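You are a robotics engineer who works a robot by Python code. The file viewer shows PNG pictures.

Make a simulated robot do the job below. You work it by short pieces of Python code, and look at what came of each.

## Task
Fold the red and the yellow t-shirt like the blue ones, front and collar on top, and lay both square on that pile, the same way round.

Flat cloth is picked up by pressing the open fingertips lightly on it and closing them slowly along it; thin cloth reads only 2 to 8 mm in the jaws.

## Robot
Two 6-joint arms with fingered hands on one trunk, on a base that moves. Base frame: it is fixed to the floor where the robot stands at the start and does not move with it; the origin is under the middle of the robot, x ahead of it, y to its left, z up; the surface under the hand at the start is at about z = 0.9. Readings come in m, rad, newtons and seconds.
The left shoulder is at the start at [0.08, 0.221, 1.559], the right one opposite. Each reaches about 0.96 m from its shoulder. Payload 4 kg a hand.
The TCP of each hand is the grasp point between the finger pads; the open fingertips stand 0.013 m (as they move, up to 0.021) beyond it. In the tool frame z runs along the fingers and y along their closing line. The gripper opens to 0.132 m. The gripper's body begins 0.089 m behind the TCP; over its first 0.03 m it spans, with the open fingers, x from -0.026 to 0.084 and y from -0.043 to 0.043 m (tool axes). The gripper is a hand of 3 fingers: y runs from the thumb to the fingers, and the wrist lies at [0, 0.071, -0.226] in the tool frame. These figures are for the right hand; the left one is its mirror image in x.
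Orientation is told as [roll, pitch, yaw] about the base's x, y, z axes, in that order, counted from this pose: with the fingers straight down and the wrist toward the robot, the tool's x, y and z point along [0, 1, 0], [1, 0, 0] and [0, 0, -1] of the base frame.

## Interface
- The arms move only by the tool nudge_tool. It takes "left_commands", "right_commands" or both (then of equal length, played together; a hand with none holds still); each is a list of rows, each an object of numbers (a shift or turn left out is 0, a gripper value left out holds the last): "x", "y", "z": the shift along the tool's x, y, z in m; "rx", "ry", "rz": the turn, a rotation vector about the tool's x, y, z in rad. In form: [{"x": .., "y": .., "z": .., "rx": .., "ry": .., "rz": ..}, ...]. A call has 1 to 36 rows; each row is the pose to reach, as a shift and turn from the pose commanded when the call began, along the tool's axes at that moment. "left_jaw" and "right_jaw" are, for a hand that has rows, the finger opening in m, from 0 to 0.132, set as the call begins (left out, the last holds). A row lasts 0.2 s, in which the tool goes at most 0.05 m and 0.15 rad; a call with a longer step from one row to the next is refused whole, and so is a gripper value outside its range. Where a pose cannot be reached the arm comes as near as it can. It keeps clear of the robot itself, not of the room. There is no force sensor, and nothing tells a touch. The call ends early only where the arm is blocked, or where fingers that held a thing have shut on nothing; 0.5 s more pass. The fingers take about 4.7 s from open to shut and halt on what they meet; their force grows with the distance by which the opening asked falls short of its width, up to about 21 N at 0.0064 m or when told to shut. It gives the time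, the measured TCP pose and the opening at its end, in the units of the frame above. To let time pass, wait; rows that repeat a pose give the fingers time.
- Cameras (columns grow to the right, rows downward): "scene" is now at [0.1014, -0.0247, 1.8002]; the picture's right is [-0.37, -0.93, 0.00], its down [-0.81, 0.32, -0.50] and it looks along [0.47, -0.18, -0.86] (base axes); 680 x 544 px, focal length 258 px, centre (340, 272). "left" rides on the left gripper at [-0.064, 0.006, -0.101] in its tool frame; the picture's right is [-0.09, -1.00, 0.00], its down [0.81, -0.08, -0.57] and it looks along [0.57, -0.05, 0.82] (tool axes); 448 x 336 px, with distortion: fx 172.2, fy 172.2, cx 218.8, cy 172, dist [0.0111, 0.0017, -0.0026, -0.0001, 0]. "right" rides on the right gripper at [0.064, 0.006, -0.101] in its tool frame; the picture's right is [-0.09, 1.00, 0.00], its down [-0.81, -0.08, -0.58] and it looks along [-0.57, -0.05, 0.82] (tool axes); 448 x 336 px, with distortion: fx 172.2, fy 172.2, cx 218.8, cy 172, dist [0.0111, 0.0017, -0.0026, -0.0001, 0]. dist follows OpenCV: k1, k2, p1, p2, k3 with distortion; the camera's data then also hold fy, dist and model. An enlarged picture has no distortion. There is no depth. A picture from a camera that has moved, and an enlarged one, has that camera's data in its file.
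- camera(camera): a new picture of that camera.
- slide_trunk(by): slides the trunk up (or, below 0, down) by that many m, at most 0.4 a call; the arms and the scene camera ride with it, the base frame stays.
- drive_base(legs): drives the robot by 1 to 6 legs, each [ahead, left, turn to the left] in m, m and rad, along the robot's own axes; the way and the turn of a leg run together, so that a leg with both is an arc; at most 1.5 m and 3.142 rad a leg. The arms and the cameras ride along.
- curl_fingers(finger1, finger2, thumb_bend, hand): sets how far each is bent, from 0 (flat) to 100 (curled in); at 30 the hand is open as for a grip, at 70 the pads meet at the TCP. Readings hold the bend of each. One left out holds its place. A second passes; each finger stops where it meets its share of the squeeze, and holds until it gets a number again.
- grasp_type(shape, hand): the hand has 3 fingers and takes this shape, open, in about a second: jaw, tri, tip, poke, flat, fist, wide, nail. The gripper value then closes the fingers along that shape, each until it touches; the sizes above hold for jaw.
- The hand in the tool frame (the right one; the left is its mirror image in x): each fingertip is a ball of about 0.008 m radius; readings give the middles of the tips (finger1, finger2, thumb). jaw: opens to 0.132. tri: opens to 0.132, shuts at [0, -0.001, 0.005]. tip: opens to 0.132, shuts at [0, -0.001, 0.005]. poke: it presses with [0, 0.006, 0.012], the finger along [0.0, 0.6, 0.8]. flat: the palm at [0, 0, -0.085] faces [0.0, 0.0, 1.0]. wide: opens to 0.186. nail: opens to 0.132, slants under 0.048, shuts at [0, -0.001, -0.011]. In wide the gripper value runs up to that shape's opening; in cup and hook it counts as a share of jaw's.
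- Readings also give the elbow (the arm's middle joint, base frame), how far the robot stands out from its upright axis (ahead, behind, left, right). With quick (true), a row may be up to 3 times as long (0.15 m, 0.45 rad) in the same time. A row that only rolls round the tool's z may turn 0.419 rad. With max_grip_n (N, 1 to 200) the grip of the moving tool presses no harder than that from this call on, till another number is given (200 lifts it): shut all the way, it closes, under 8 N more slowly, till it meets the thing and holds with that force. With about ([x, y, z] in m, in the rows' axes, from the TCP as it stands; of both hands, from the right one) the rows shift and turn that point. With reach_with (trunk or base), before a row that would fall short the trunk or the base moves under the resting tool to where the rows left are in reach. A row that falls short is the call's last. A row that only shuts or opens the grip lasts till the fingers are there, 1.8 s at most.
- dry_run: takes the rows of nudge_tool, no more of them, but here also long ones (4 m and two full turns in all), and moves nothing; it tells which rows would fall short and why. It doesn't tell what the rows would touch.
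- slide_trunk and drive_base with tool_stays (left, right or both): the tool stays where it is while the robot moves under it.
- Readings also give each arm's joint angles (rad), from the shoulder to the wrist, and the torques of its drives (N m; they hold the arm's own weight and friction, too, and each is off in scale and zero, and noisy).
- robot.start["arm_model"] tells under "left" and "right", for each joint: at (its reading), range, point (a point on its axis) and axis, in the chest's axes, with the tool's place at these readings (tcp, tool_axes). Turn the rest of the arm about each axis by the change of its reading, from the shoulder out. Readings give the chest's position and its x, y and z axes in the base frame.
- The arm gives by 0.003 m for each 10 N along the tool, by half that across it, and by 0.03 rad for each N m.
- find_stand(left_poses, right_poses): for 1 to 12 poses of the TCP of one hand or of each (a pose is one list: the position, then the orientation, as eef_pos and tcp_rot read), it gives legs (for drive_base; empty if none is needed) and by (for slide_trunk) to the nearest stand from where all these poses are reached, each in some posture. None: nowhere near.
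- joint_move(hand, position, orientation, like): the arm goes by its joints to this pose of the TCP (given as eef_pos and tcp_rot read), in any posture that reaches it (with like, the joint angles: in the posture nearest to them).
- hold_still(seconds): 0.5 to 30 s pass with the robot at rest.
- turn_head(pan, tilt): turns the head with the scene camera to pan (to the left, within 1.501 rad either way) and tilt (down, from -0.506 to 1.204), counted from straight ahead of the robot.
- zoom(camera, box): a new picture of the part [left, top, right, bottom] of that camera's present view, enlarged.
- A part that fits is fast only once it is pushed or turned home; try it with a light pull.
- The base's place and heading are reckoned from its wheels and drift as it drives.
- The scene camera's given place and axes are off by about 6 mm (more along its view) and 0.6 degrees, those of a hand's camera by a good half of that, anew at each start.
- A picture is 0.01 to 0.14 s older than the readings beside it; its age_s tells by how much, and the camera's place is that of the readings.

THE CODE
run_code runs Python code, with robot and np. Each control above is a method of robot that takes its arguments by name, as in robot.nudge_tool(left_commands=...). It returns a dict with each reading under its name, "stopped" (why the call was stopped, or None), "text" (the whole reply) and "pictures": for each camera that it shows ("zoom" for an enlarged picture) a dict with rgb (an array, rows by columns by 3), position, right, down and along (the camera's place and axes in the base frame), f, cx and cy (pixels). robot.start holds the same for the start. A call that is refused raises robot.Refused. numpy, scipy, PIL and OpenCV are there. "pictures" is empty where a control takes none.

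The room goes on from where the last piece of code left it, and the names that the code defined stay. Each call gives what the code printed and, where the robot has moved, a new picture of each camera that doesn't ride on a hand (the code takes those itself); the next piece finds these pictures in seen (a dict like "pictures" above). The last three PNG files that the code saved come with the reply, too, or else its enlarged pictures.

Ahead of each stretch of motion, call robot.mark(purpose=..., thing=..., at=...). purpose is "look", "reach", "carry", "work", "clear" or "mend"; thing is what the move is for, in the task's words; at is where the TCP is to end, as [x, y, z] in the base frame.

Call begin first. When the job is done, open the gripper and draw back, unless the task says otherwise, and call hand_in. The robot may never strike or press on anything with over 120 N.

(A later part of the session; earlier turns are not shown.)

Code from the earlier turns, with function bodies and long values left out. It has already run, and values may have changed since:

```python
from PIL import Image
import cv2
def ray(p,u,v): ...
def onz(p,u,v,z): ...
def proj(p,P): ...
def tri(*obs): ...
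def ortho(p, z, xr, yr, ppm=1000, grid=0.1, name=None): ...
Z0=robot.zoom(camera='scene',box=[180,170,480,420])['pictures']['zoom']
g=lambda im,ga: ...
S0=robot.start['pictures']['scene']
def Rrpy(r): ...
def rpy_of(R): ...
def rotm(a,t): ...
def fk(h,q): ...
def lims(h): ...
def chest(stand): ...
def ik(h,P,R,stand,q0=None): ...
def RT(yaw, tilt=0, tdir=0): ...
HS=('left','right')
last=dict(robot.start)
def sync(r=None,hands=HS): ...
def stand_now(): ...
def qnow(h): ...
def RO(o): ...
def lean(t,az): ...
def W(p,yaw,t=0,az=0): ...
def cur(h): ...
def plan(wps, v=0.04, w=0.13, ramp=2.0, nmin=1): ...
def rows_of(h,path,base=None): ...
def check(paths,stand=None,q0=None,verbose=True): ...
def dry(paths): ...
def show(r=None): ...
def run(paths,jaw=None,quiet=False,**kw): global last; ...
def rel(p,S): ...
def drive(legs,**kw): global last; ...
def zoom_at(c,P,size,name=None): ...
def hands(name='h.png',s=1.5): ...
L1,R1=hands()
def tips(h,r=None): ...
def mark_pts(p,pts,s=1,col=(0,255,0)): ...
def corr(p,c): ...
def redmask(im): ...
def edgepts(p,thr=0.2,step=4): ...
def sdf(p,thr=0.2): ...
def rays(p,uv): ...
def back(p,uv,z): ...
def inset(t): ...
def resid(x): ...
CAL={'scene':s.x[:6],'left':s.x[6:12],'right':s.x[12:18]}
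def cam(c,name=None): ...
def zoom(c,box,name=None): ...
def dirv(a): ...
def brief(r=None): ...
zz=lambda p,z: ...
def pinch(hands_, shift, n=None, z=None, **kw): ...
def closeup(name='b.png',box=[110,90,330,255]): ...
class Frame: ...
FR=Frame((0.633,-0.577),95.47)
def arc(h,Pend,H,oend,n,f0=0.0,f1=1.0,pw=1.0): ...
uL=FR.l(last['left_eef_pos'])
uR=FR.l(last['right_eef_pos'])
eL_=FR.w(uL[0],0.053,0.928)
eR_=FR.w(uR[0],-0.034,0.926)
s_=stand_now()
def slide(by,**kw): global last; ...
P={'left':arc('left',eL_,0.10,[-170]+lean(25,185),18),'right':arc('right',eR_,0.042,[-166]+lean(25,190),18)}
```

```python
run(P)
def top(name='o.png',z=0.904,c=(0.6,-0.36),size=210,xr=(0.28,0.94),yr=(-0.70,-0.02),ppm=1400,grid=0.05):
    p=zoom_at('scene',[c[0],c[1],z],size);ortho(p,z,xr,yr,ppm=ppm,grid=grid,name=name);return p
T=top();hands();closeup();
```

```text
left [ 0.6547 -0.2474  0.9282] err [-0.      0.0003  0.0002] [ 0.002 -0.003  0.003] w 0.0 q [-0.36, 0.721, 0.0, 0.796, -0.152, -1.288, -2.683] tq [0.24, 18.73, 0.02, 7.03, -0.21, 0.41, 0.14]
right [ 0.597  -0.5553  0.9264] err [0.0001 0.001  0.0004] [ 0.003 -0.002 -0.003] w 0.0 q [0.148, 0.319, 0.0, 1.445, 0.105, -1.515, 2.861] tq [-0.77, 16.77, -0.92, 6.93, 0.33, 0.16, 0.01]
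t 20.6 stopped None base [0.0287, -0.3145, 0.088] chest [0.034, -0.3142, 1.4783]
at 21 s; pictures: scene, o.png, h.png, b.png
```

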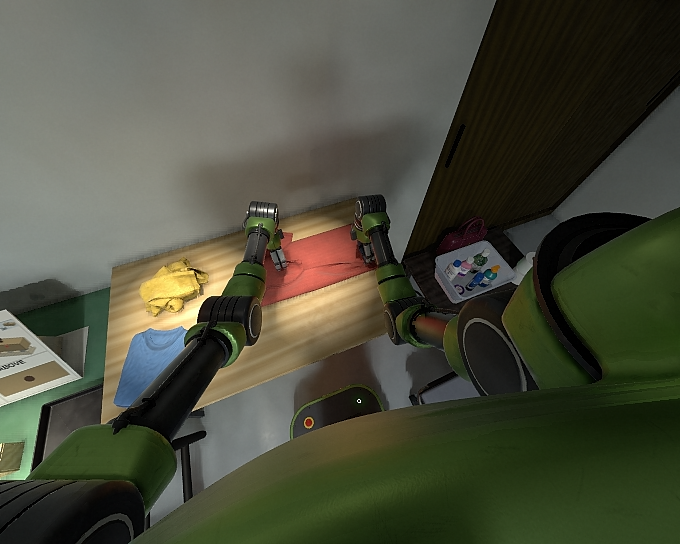

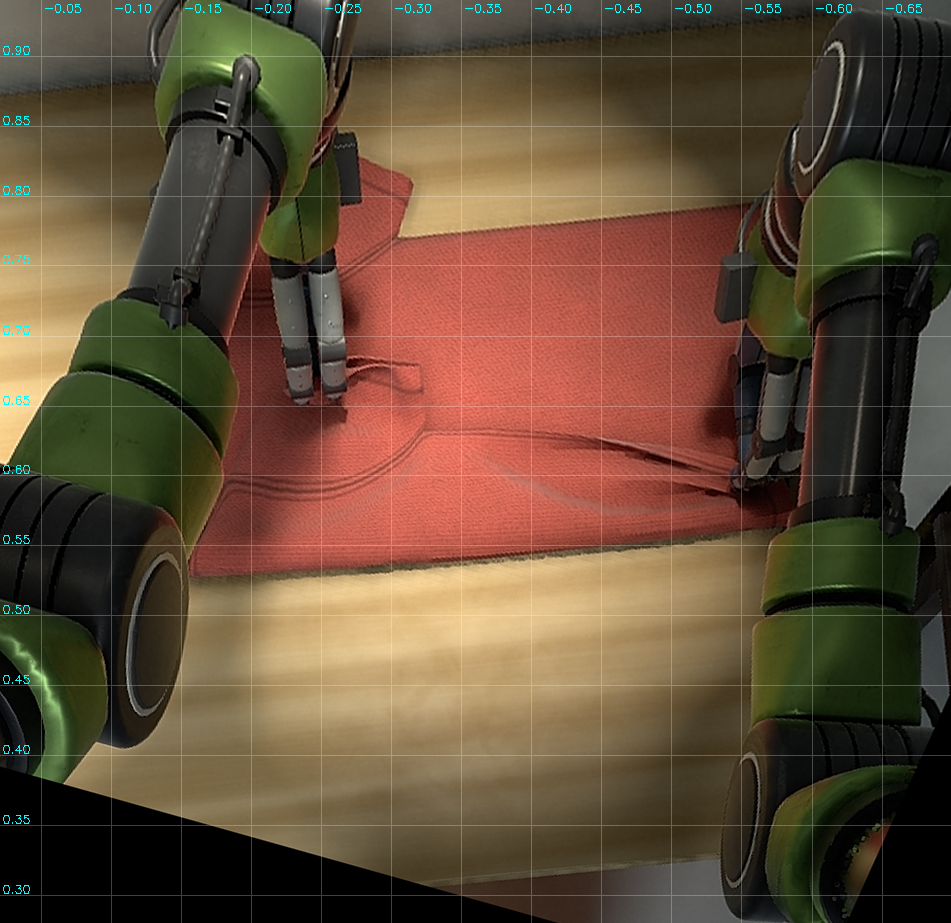

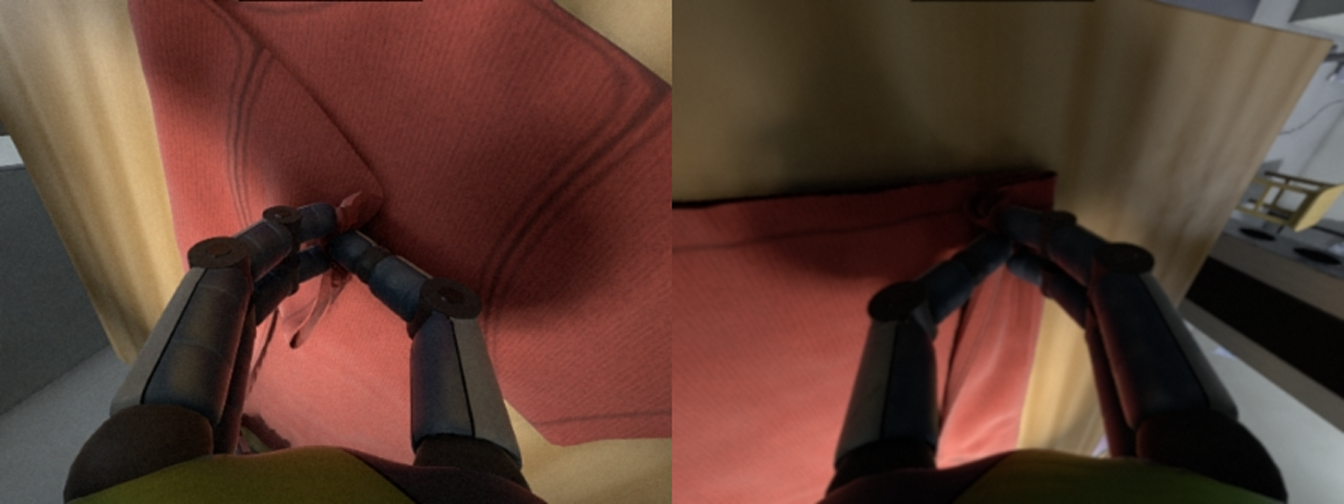

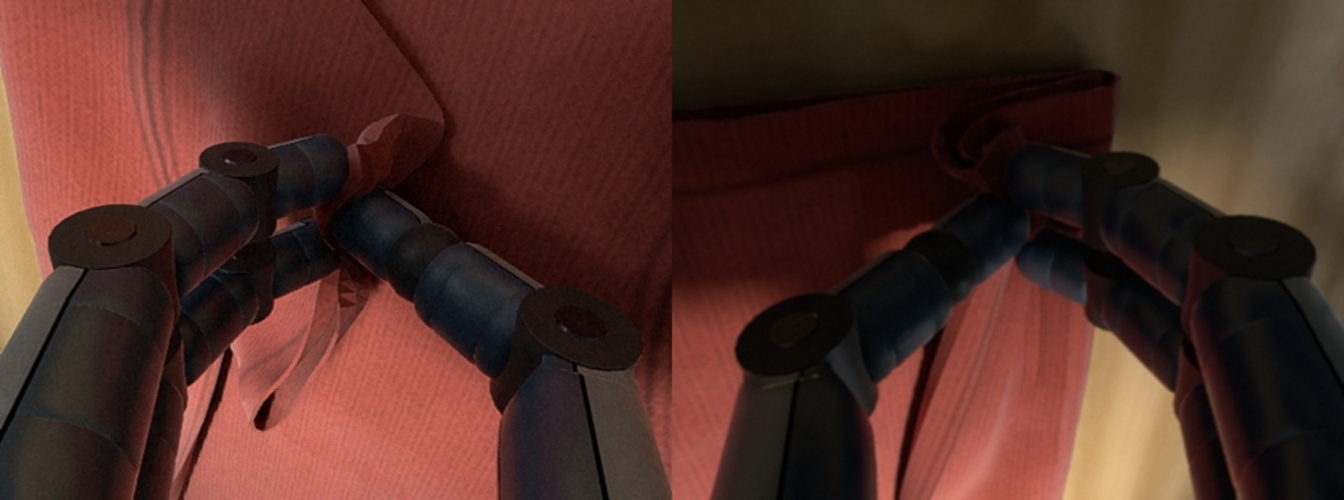

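```python
eL_=FR.w(uL[0],0.021,0.926);eR_=FR.w(uR[0],-0.056,0.925)
robot.mark(purpose='work',thing='red t-shirt, set the fold line',at=eL_.tolist())
P=plan({'left':[W(FR.w(uL[0],-0.02,0.99),-168,15,185),W(FR.w(uL[0],-0.075,1.012),-166,10,185),W(FR.w(uL[0],-0.02,0.975),-168,20,185),W(eL_,-170,30,185)],
        'right':[W(FR.w(uR[0],-0.06,0.948),-166,18,190),W(FR.w(uR[0],-0.092,0.952),-166,12,190),W(FR.w(uR[0],-0.068,0.94),-166,22,190),W(eR_,-166,30,190)]},v=0.03)
check(P);run(P)
T=top();closeup();
```

```text
left n 12 maxerr 0.0000 at 3 min margin 0.30 q end [-0.36  0.7   0.82 -0.11 -1.37 -2.7 ] elbow zmin 1.13
right n 12 maxerr 0.0000 at 9 min margin 0.13 q end [ 0.14  0.33  1.41  0.08 -1.59  2.87] elbow zmin 1.11
left [ 0.6232 -0.2502  0.9264] err [0.0003 0.0006 0.0004] [ 0.001  0.001 -0.002] w 0.0 q [-0.365, 0.682, 0.0, 0.848, -0.115, -1.386, -2.695] tq [-0.11, 19.28, 0.33, 6.97, -0.02, 0.24, 0.08]
right [ 0.5745 -0.5577  0.9253] err [-0.0005  0.0007  0.0003] [-0.004 -0.001 -0.001] w 0.0 q [0.143, 0.312, 0.0, 1.44, 0.079, -1.59, 2.866] tq [-1.27, 16.34, -0.36, 6.61, 0.25, 0.21, 0.03]
t 23.6 stopped None base [0.0287, -0.3145, 0.088] chest [0.0334, -0.3141, 1.4783]
at 24 s; pictures: scene, o.png, b.png
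```

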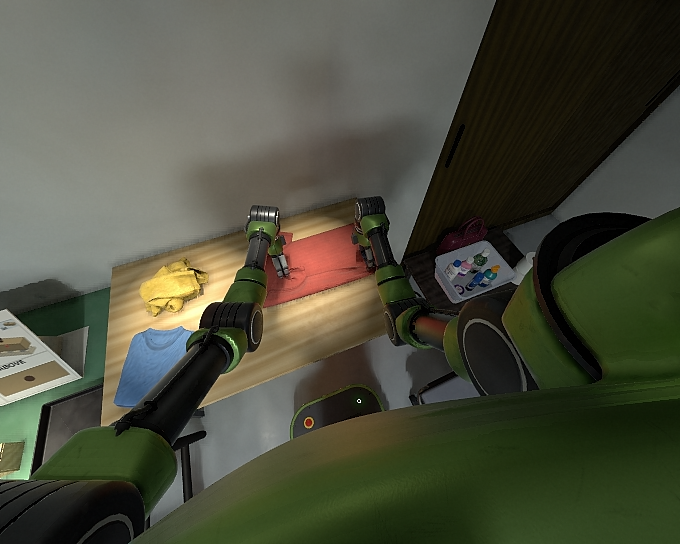

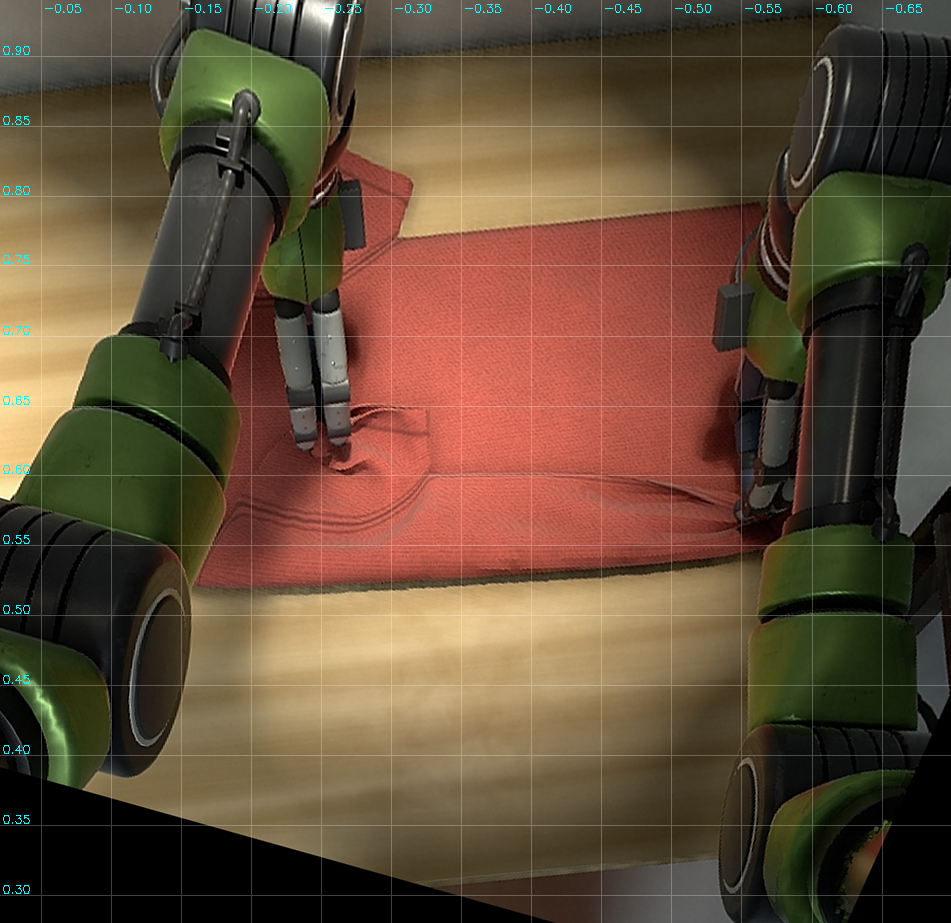

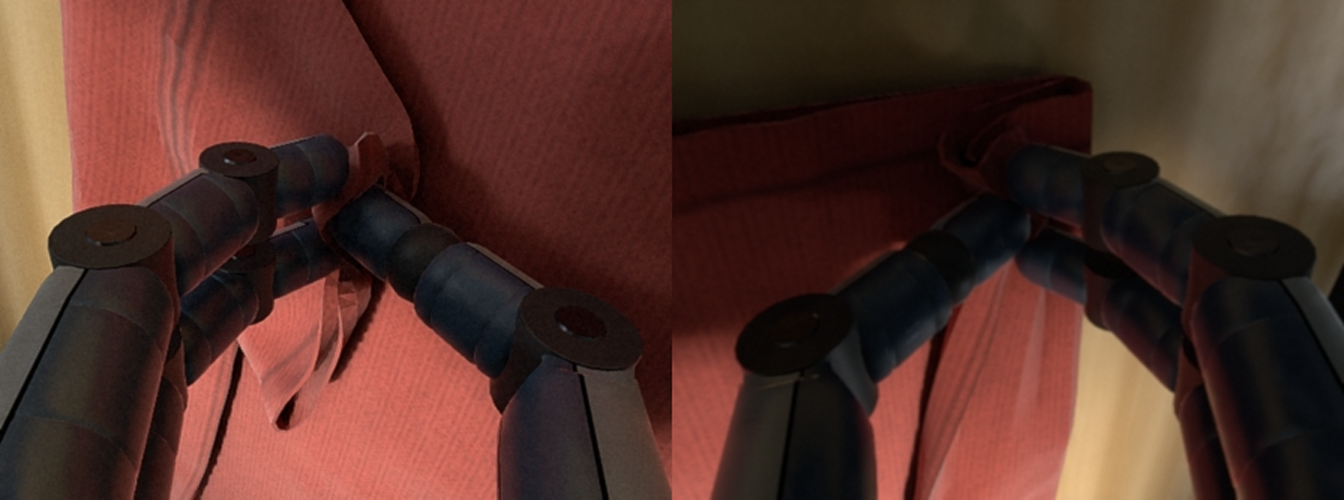

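```python
robot.mark(purpose='clear',thing='red t-shirt',at=FR.w(uL[0],0.04,0.93).tolist())
P=plan({'left':[W(FR.w(uL[0],0.039,0.929),-170,22,185)],'right':[W(FR.w(uR[0],-0.038,0.928),-166,22,190)]},nmin=7,ramp=0.5)
run(P,jaw=0.036)
T=top();closeup();
```

```text
left [ 0.6404 -0.2484  0.9289] err [-0.0004  0.0007 -0.0001] [-0.     0.002 -0.002] w 0.037 q [-0.374, 0.62, 0.0, 0.977, -0.168, -1.328, -2.677] tq [0.01, 17.89, 0.7, 6.83, -0.2, 0.41, 0.1]
right [ 0.5929 -0.5563  0.9285] err [0.     0.0004 0.0005] [ 0.002  0.004 -0.001] w 0.036 q [0.155, 0.279, 0.0, 1.511, 0.119, -1.497, 2.85] tq [-1.1, 15.16, -0.55, 7.52, 0.35, 0.38, 0.05]
t 25.3 stopped None base [0.0288, -0.3145, 0.088] chest [0.0338, -0.3142, 1.4782]
at 25 s; pictures: scene, o.png, b.png
```

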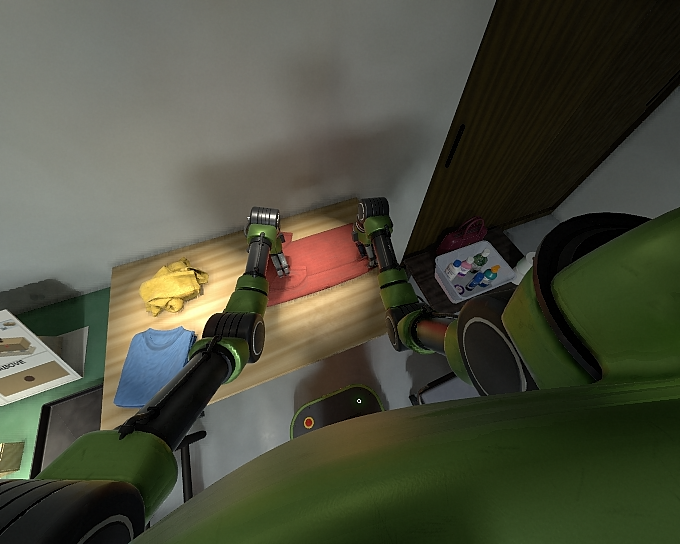

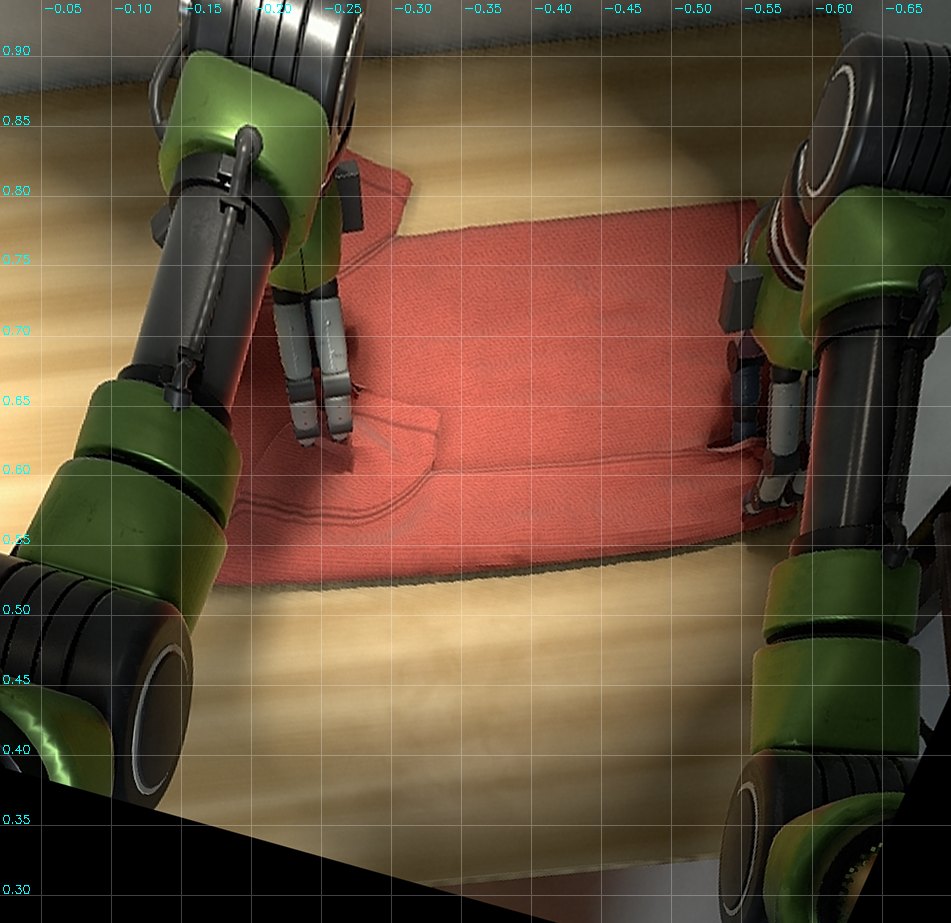

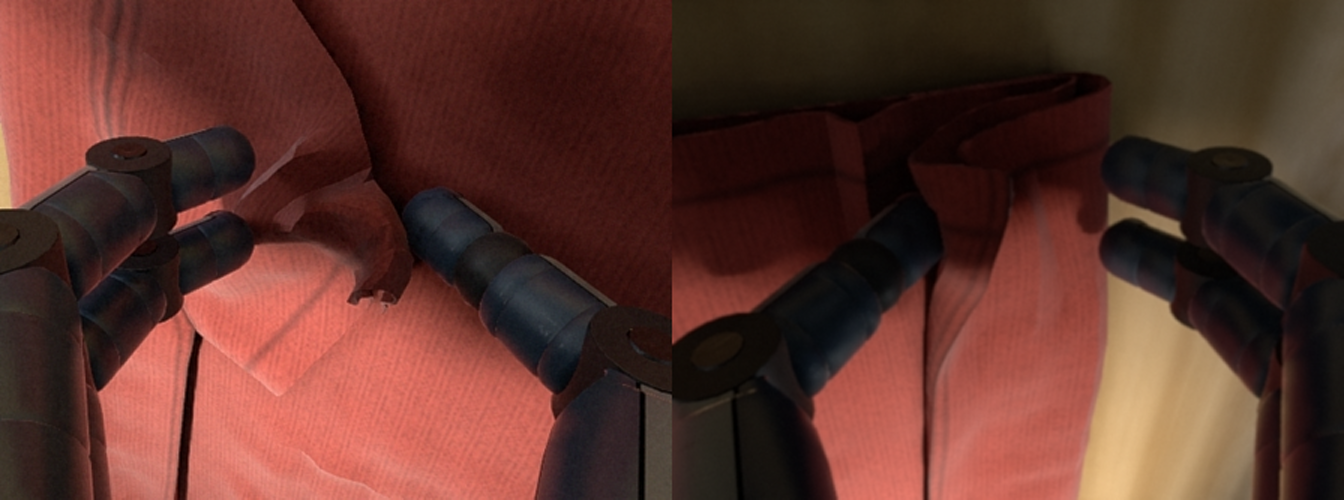

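```python
robot.mark(purpose='reach',thing='red t-shirt, far sleeve and hem corner',at=[0.83,-0.21,0.97])
P=plan({'left':[W(FR.w(uL[0],0.058,0.942),-168,15,185),W([0.69,-0.225,0.975],-135,0,0)],
        'right':[W(FR.w(uR[0],-0.018,0.942),-166,15,190),W([0.66,-0.555,0.975],-162,0,0)]},v=0.03)
check(P);run(P)
T=top();hands()
Zd=zoom('scene',[250,270,480,440]);Image.fromarray(g(Zd['rgb'],0.6)).save('zd.png')
```

```text
left n 9 maxerr 0.0000 at 8 min margin 0.33 q end [-0.41  0.59  1.14 -0.62 -1.41 -2.03] elbow zmin 1.18
right n 9 maxerr 0.0000 at 7 min margin 0.15 q end [ 0.19  0.26  1.65  0.28 -1.26  2.73] elbow zmin 1.13
left [ 0.6903 -0.2242  0.9753] err [0.0003 0.0008 0.0003] [-0.001 -0.001  0.003] w 0.037 q [-0.419, 0.572, 0.0, 1.164, -0.625, -1.417, -2.025] tq [-0.46, 17.75, 0.84, 6.66, -0.53, 0.28, -0.03]
right [ 0.6601 -0.5545  0.9749] err [ 0.0001  0.0005 -0.0001] [-0.003  0.001  0.001] w 0.0353 q [0.195, 0.246, 0.0, 1.665, 0.278, -1.267, 2.724] tq [-1.24, 15.68, -0.87, 7.04, 0.43, 0.57, 0.06]
t 27.6 stopped None base [0.0287, -0.3145, 0.088] chest [0.0338, -0.3143, 1.4782]
at 28 s; pictures: scene, o.png, h.png, zd.png
```

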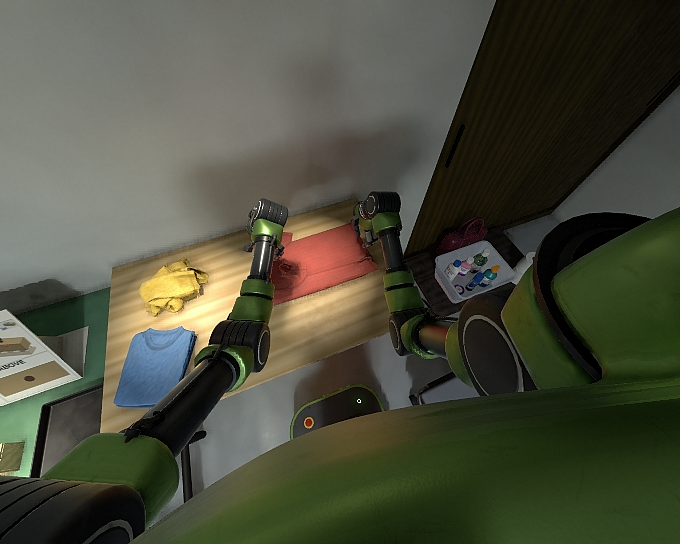

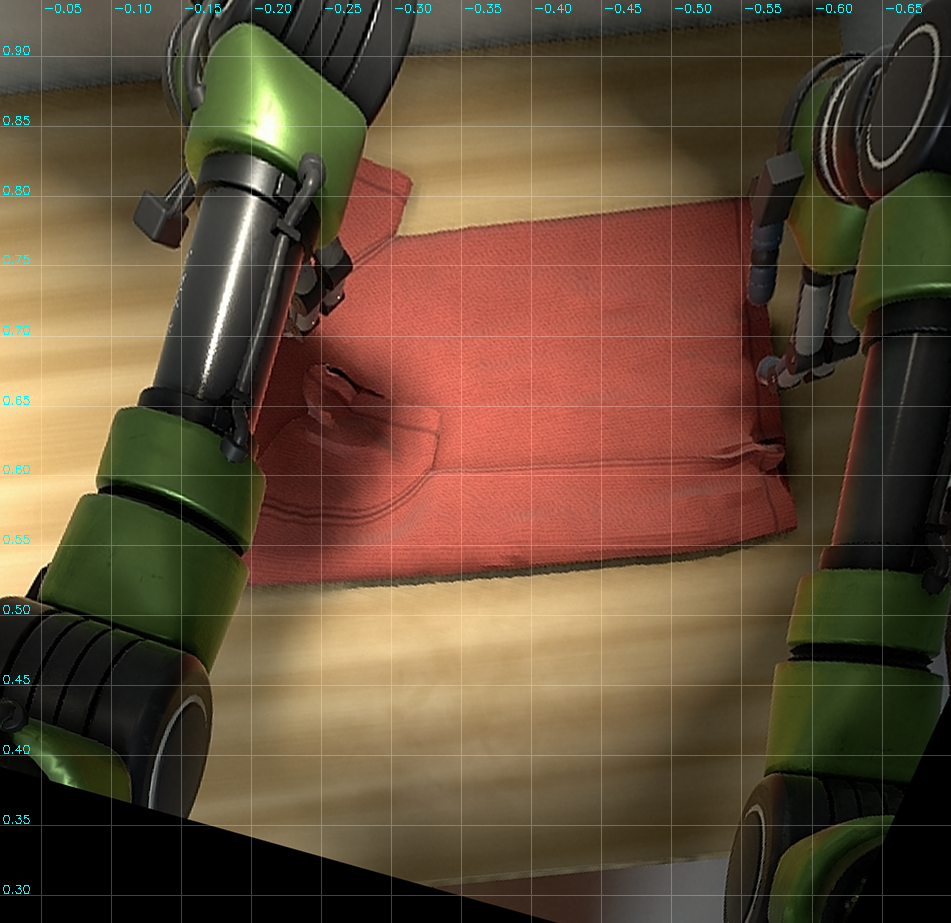

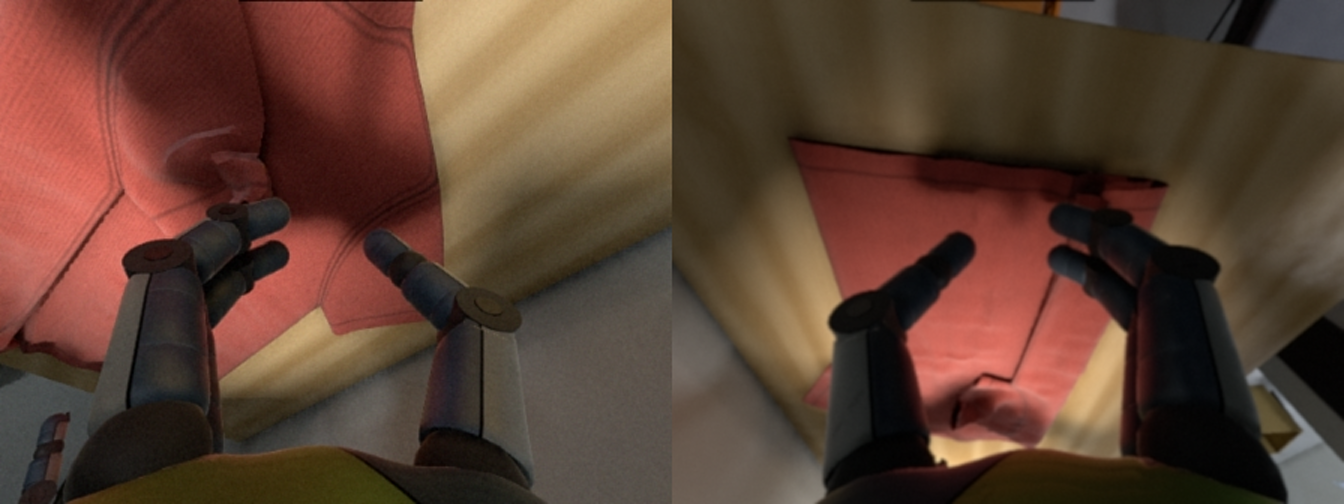

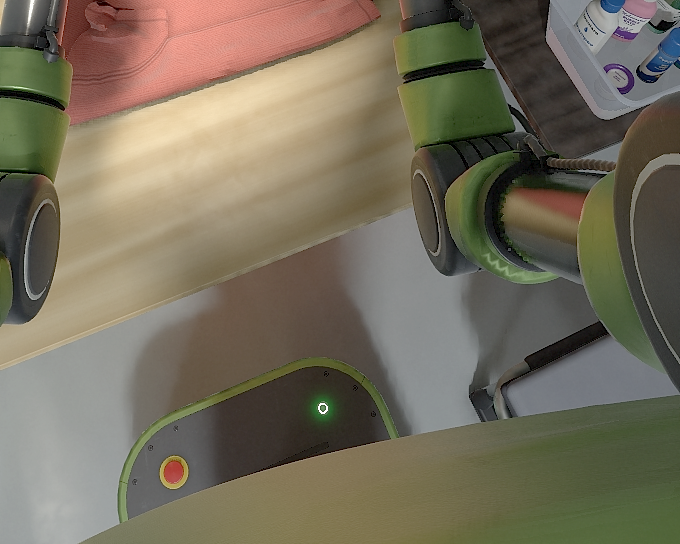

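```python
a=zoom_at('scene',[0.655,-0.265,0.91],42);b=zoom_at('scene',[0.61,-0.555,0.91],42)
Image.fromarray(np.hstack([g(a['rgb'],0.8),g(b['rgb'],0.8)])).save('a.png')
a=zoom_at('left',[0.66,-0.26,0.91],130);b=zoom_at('right',[0.61,-0.565,0.91],130)
Image.fromarray(cv2.resize(np.hstack([g(a['rgb'],0.7),g(b['rgb'],0.7)]),None,fx=1.5,fy=1.5)).save('b.png')
```

```text
at 28 s; pictures: a.png, b.png
```

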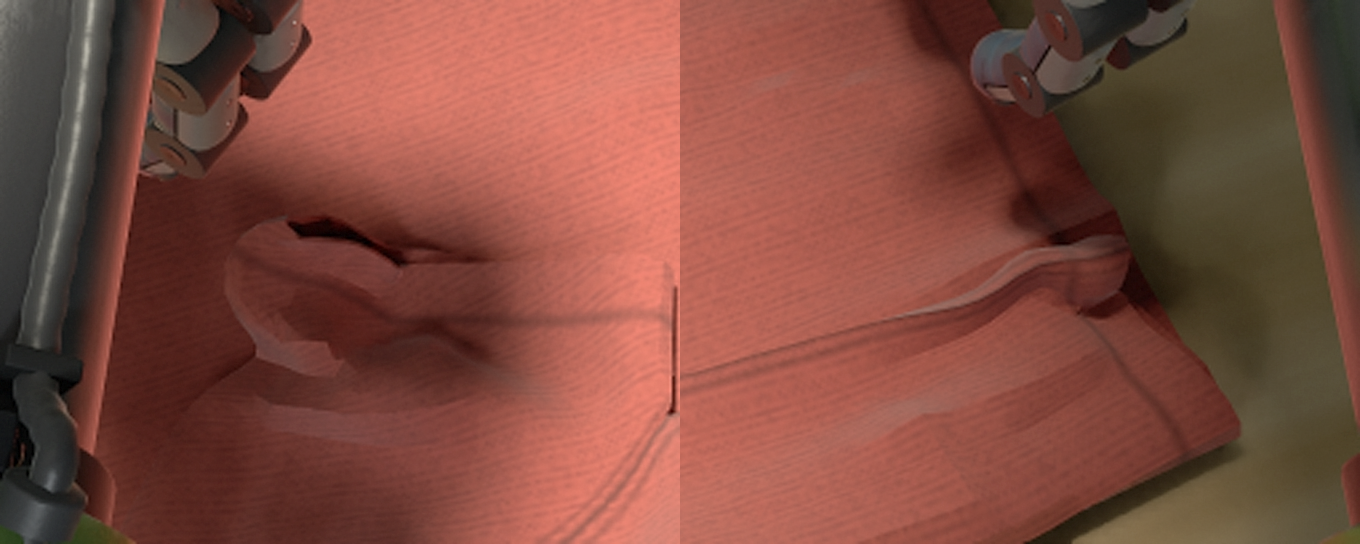

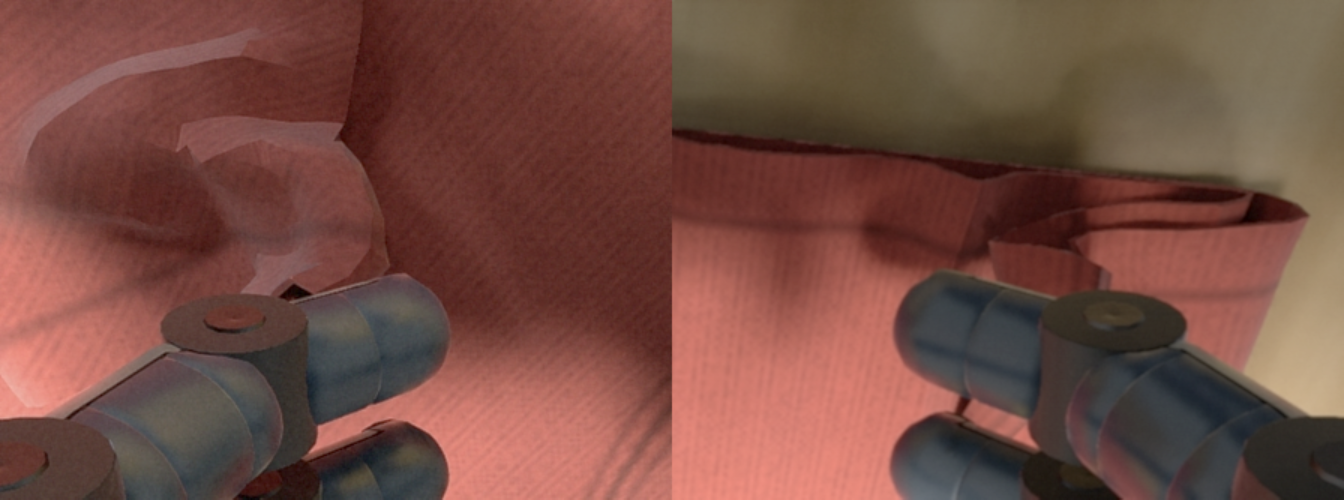

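```python
L3=cam('left');Rt=Rrpy(last['left_tcp_rot']);Pt=np.array(last['left_eef_pos'])
def tool_pt(p,u,v,xt,h='left'):
    Rt=Rrpy(last[h+'_tcp_rot']);Pt=np.array(last[h+'_eef_pos'])
    o,d=ray(p,u,v);o=Rt.T@(o-Pt);d=Rt.T@d;return o+d*(xt-o[0])/d[0]
for uv in [(488,310),(521,318),(530,420),(410,263)]: print(uv,tool_pt(L3,uv[0]/1.5,uv[1]/1.5,-0.010))
for uv in [(160,258),(124,262),(228,213)]: print(uv,tool_pt(L3,uv[0]/1.5,uv[1]/1.5,-0.022))
for uv in [(671,229),(520,305),(400,360),(240,438)]: print('table edge',onz(L3,uv[0]/1.5,uv[1]/1.5,0.9))
for uv in [(335,334),(320,308),(443,262),(440,190)]: print('sleeve',onz(L3,uv[0]/1.5,uv[1]/1.5,0.903))
R3=cam('right');print('hemF',onz(R3,(790-672)/1.5,139/1.5,0.903),'hemN',onz(R3,(1168-672)/1.5,184/1.5,0.908))
ortho(L3,0.903,(0.6,0.95),(-0.45,-0.1),ppm=2000,grid=0.05,name='o.png');
```

```text
(488, 310) [-0.01   -0.0493 -0.0473]
(521, 318) [-0.01   -0.0582 -0.0497]
(530, 420) [-0.01   -0.0415 -0.0786]
(410, 263) [-0.01   -0.0307 -0.0252]
(160, 258) [-0.022   0.044  -0.0495]
(124, 262) [-0.022   0.051  -0.0522]
(228, 213) [-0.022   0.0359 -0.0214]
table edge [ 0.8852 -0.0407  0.9   ]
table edge [ 0.8992 -0.1537  0.9   ]
table edge [ 0.9054 -0.2891  0.9   ]
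table edge [ 0.929  -0.6036  0.9   ]
sleeve [ 0.8173 -0.3167  0.903 ]
sleeve [ 0.7778 -0.3039  0.903 ]
sleeve [ 0.8012 -0.1887  0.903 ]
sleeve [ 0.7414 -0.1635  0.903 ]
hemF [ 0.7991 -0.5573  0.903 ] hemN [ 0.5565 -0.5849  0.908 ]
at 28 s; pictures: o.png
```

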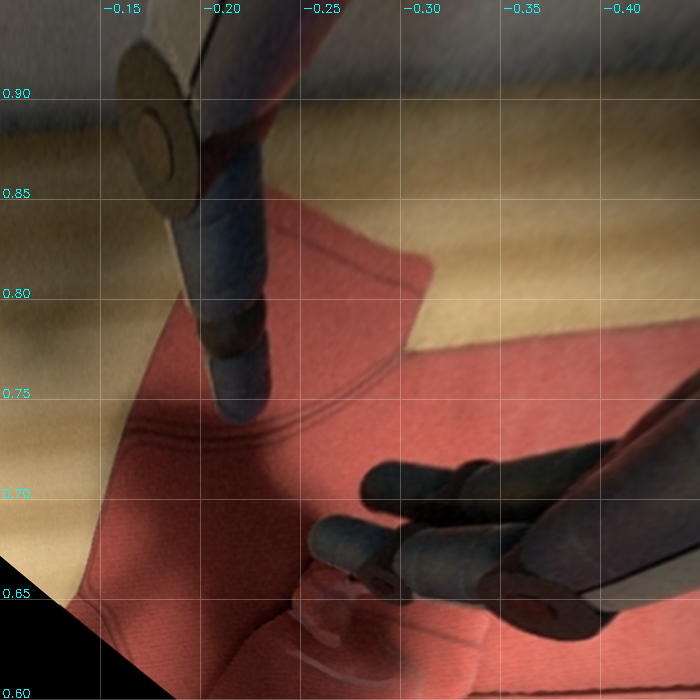

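```python
drive([[0.12,-0.03,0.0]])
T=top();L4,R4=hands()
a=ortho(L4,0.903,(0.65,0.95),(-0.4,-0.1),ppm=2000,grid=0.05);b=ortho(R4,0.903,(0.65,0.95),(-0.7,-0.4),ppm=2000,grid=0.05)
Image.fromarray(np.hstack([a,b])).save('o2.png')
```

```text
left [ 0.813  -0.2462  0.9757] err [0. 0. 0.] [0. 0. 0.] w 0.037 q [-0.421, 0.571, 0.0, 1.168, -0.625, -1.417, -2.025] tq [0.66, 18.35, 0.8, 6.76, -0.5, 0.44, 0.11]
right [ 0.7818 -0.576   0.9757] err [0. 0. 0.] [0. 0. 0.] w 0.0353 q [0.195, 0.244, 0.0, 1.669, 0.276, -1.269, 2.724] tq [-1.03, 15.89, -0.7, 7.43, 0.46, 0.7, 0.04]
t 29.8 stopped None base [0.1523, -0.3341, 0.091] chest [0.1564, -0.3345, 1.4782]
at 30 s; pictures: scene, o.png, h.png, o2.png
```

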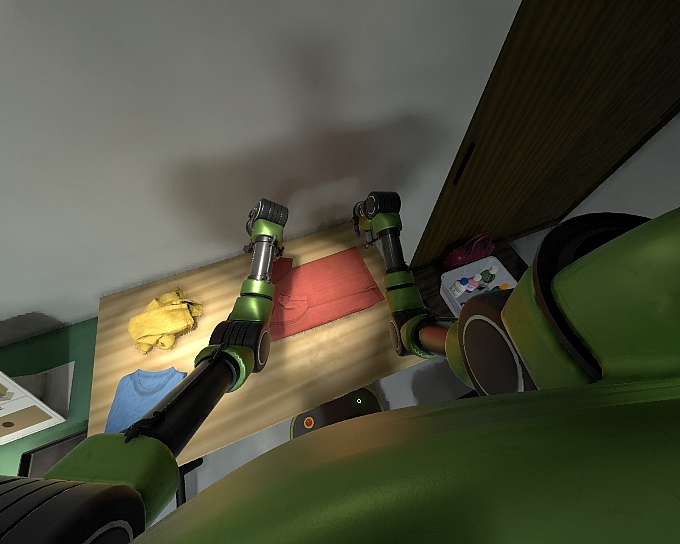

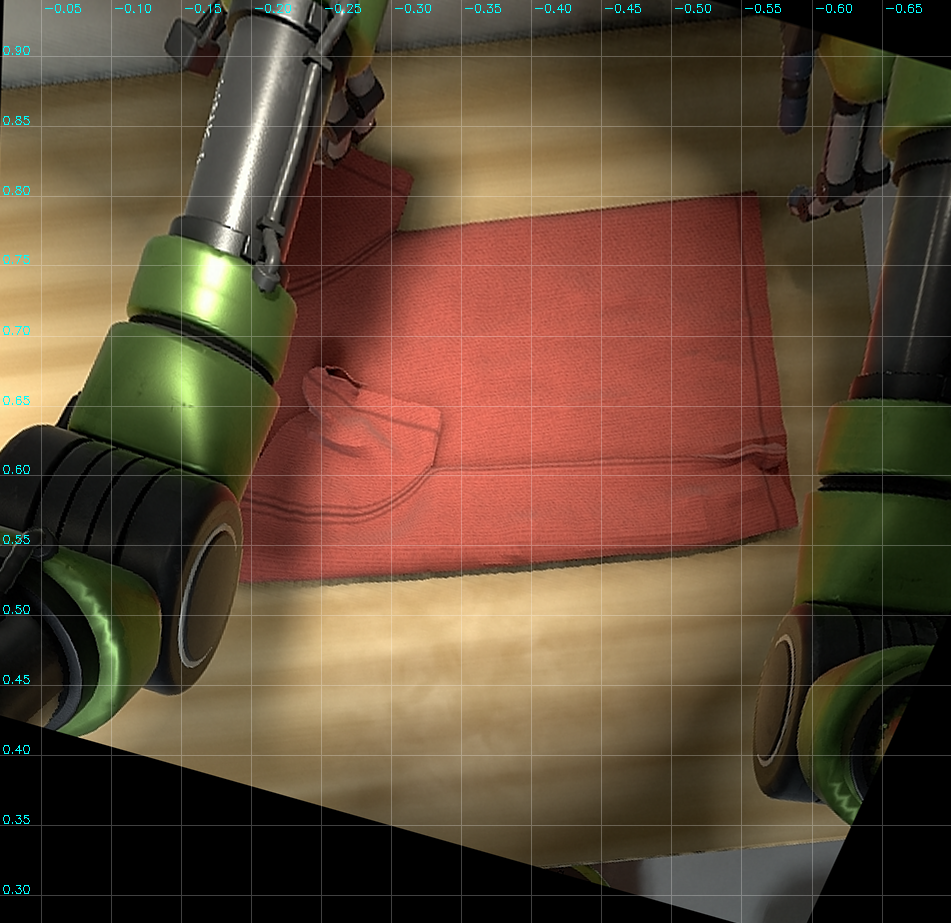

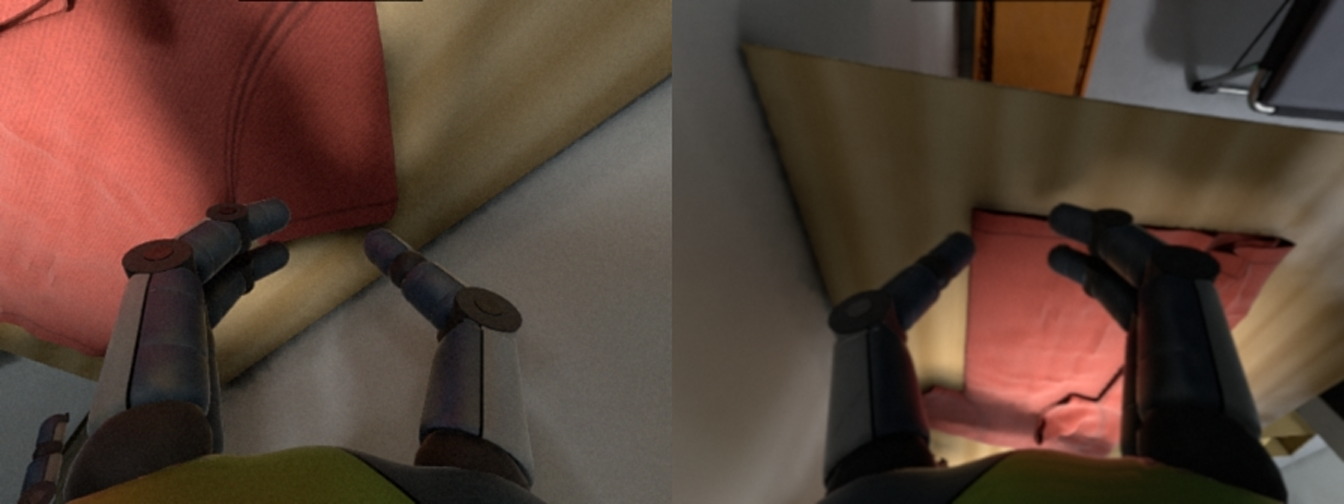

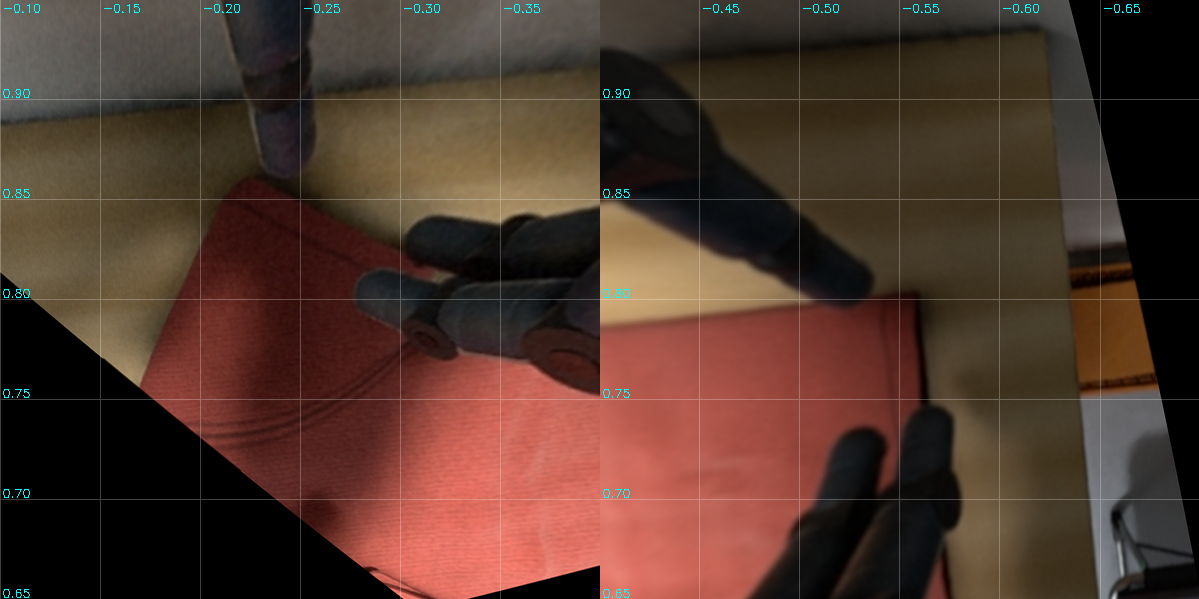

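```python
gL=np.array([0.8333,-0.2598,0]);gR=np.array([0.7925,-0.5316,0])
robot.mark(purpose='reach',thing='red t-shirt, far sleeve and hem corner',at=zz(gL,0.915).tolist())
P=plan({'left':[W(zz(gL-[0.003,0,0],0.935),-170,2,188),W(zz(gL,0.912),-172,3,188)],'right':[W(zz(gR,0.935),-165,2,195),W(zz(gR,0.912),-165,3,195)]},v=0.02)
check(P);run(P);brief()
closeup('a.png')
if all(0.9135<last[h+'_eef_pos'][2]<0.918 for h in HS):
    pinch(HS,{'left':-0.016*dirv(8),'right':-0.016*dirv(15)},max_grip_n=9);brief();closeup()
```

```text
left n 9 maxerr 0.0000 at 2 min margin 0.38 q end [-0.37  0.61  0.93 -0.3  -0.96 -2.63] elbow zmin 1.18
right n 9 maxerr 0.0000 at 4 min margin 0.14 q end [ 0.09  0.28  1.44  0.17 -1.1   2.85] elbow zmin 1.13
left [ 0.8348 -0.2593  0.9152] err [0.0015 0.0005 0.0032] [-0.001 -0.008  0.   ] w 0.0365 q [-0.367, 0.593, 0.0, 0.958, -0.304, -0.962, -2.623] tq [0.44, 13.65, 0.51, 4.1, 0.02, 0.03, -0.03]
right [ 0.7938 -0.5311  0.9153] err [0.0013 0.0005 0.0033] [-0.002 -0.011  0.002] w 0.0362 q [0.086, 0.272, 0.0, 1.459, 0.175, -1.094, 2.85] tq [-1.66, 12.31, -0.53, 4.22, 0.25, 0.01, 0.04]
t 32.2 stopped None base [0.1521, -0.3341, 0.091] chest [0.1549, -0.3341, 1.4785]
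left z 0.9152 cmd 0.9120 w 0.0365 tips [[-0.012, 0.0262, 0.0045], [0.0118, 0.0262, 0.005], [-0.0008, -0.0264, 0.0033]] tq [0.44, 13.65, 0.51, 4.1, 0.02, 0.03, -0.03]
right z 0.9153 cmd 0.9120 w 0.0362 tips [[0.0117, 0.0253, 0.0046], [-0.0121, 0.0253, 0.0051], [-0.0004, -0.0257, 0.0033]] tq [-1.66, 12.31, -0.53, 4.22, 0.25, 0.01, 0.04]
left [ 0.8186 -0.262   0.9156] err [0.0011 0.     0.0036] [ 0.002 -0.001 -0.   ] w 0.0 q [-0.379, 0.545, 0.0, 1.044, -0.304, -1.005, -2.625] tq [0.43, 13.39, 0.78, 3.09, 0.04, 0.32, 0.03]
right [ 0.7783 -0.5354  0.9159] err [0.0013 0.0003 0.0039] [-0.003 -0.008  0.002] w 0.0 q [0.094, 0.232, 0.0, 1.515, 0.176, -1.117, 2.845] tq [-1.72, 10.55, -0.77, 3.51, 0.22, 0.14, 0.08]
t 34.7 stopped None base [0.1521, -0.3341, 0.091] chest [0.1544, -0.3341, 1.4783]
left z 0.9156 cmd 0.9120 w 0.0 tips [[-0.0121, 0.0028, 0.0045], [0.0123, 0.004, 0.0052], [0.001, -0.0062, 0.005]] tq [0.43, 13.39, 0.78, 3.09, 0.04, 0.32, 0.03]
right z 0.9159 cmd 0.9120 w 0.0 tips [[0.0117, 0.0041, 0.006], [-0.013, 0.0052, 0.005], [0.0, -0.0103, 0.0048]] tq [-1.72, 10.55, -0.77, 3.51, 0.22, 0.14, 0.08]
at 35 s; pictures: scene, a.png, b.png
```

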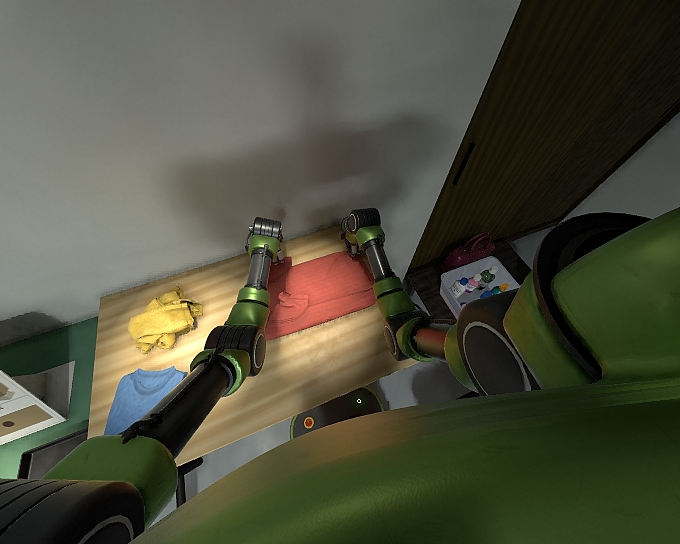

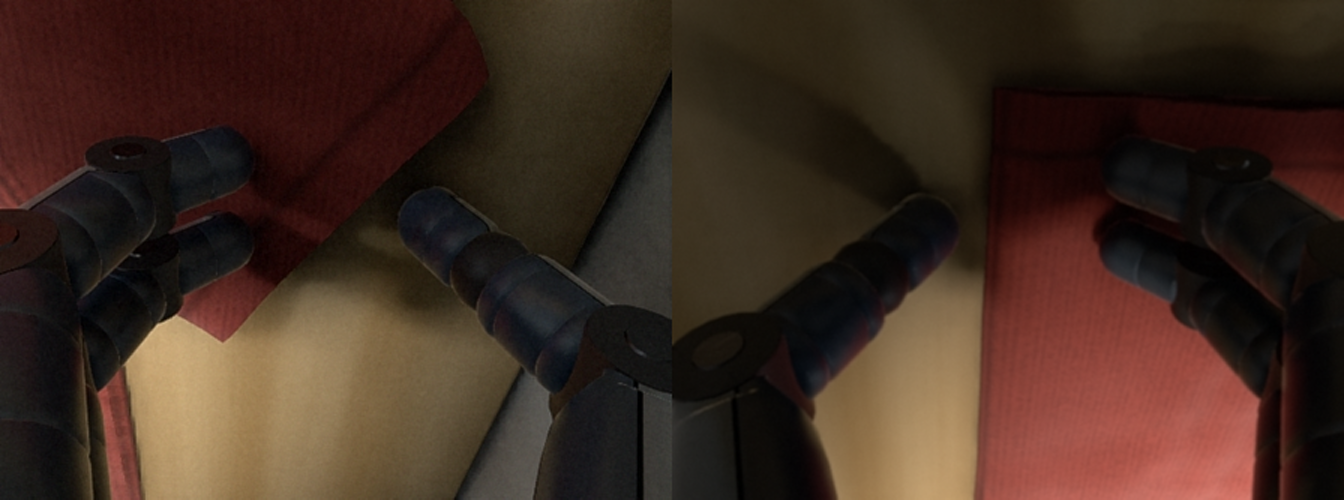

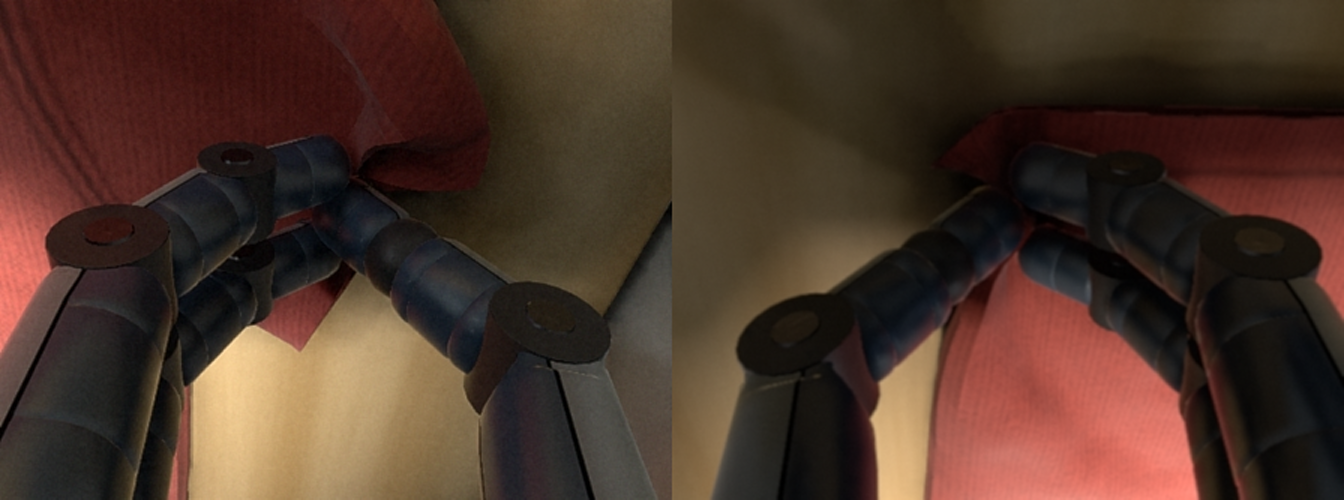

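```python
uL=FR.l(last['left_eef_pos']);uR=FR.l(last['right_eef_pos']);print(uL,uR)
eL_=FR.w(uL[0],0.0,0.936);eR_=FR.w(uR[0],0.074,0.928)
robot.mark(purpose='work',thing='red t-shirt, fold far side in',at=eL_.tolist())
PA={'left':arc('left',eL_,0.085,[-176]+lean(25,5),16),'right':arc('right',eR_,0.030,[-165]+lean(25,10),16)}
check(PA)
run({h:p[:6] for h,p in PA.items()});brief();closeup();hands();
```

```text
[0.2959 0.2148] [0.0276 0.1486]
left n 16 maxerr 0.0000 at 8 min margin 0.33 q end [-0.76 -0.22  1.92 -0.88 -0.92 -2.15] elbow zmin 1.10
right n 16 maxerr 0.0000 at 0 min margin 0.15 q end [ 0.18 -0.22  1.9   0.51 -0.64  2.53] elbow zmin 1.10
left [ 0.7608 -0.2671  0.9931] err [ 0.0001  0.0004 -0.0005] [ 0.001 -0.003 -0.002] w 0.0 q [-0.447, 0.304, 0.0, 1.611, -0.358, -1.197, -2.658] tq [-0.08, 13.75, 0.73, 7.24, -0.28, 0.63, 0.08]
right [ 0.7576 -0.537   0.9427] err [ 0.      0.0005 -0.0001] [0.001 0.001 0.001] w 0.0 q [0.115, 0.096, 0.0, 1.74, 0.225, -1.072, 2.819] tq [-1.1, 12.88, -0.78, 7.97, 0.42, 0.64, 0.06]
t 37.4 stopped None base [0.1521, -0.3341, 0.091] chest [0.1565, -0.3343, 1.4782]
left z 0.9931 cmd 0.9936 w 0.0 tips [[-0.0118, 0.0034, 0.005], [0.0118, 0.0044, 0.0051], [0.0004, -0.0052, 0.0047]] tq [-0.08, 13.75, 0.73, 7.24, -0.28, 0.63, 0.08]
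right z 0.9427 cmd 0.9428 w 0.0 tips [[0.0119, 0.0053, 0.0063], [-0.0121, 0.0038, 0.0056], [-0.0011, -0.0079, 0.0053]] tq [-1.1, 12.88, -0.78, 7.97, 0.42, 0.64, 0.06]
at 38 s; pictures: scene, b.png, h.png
```

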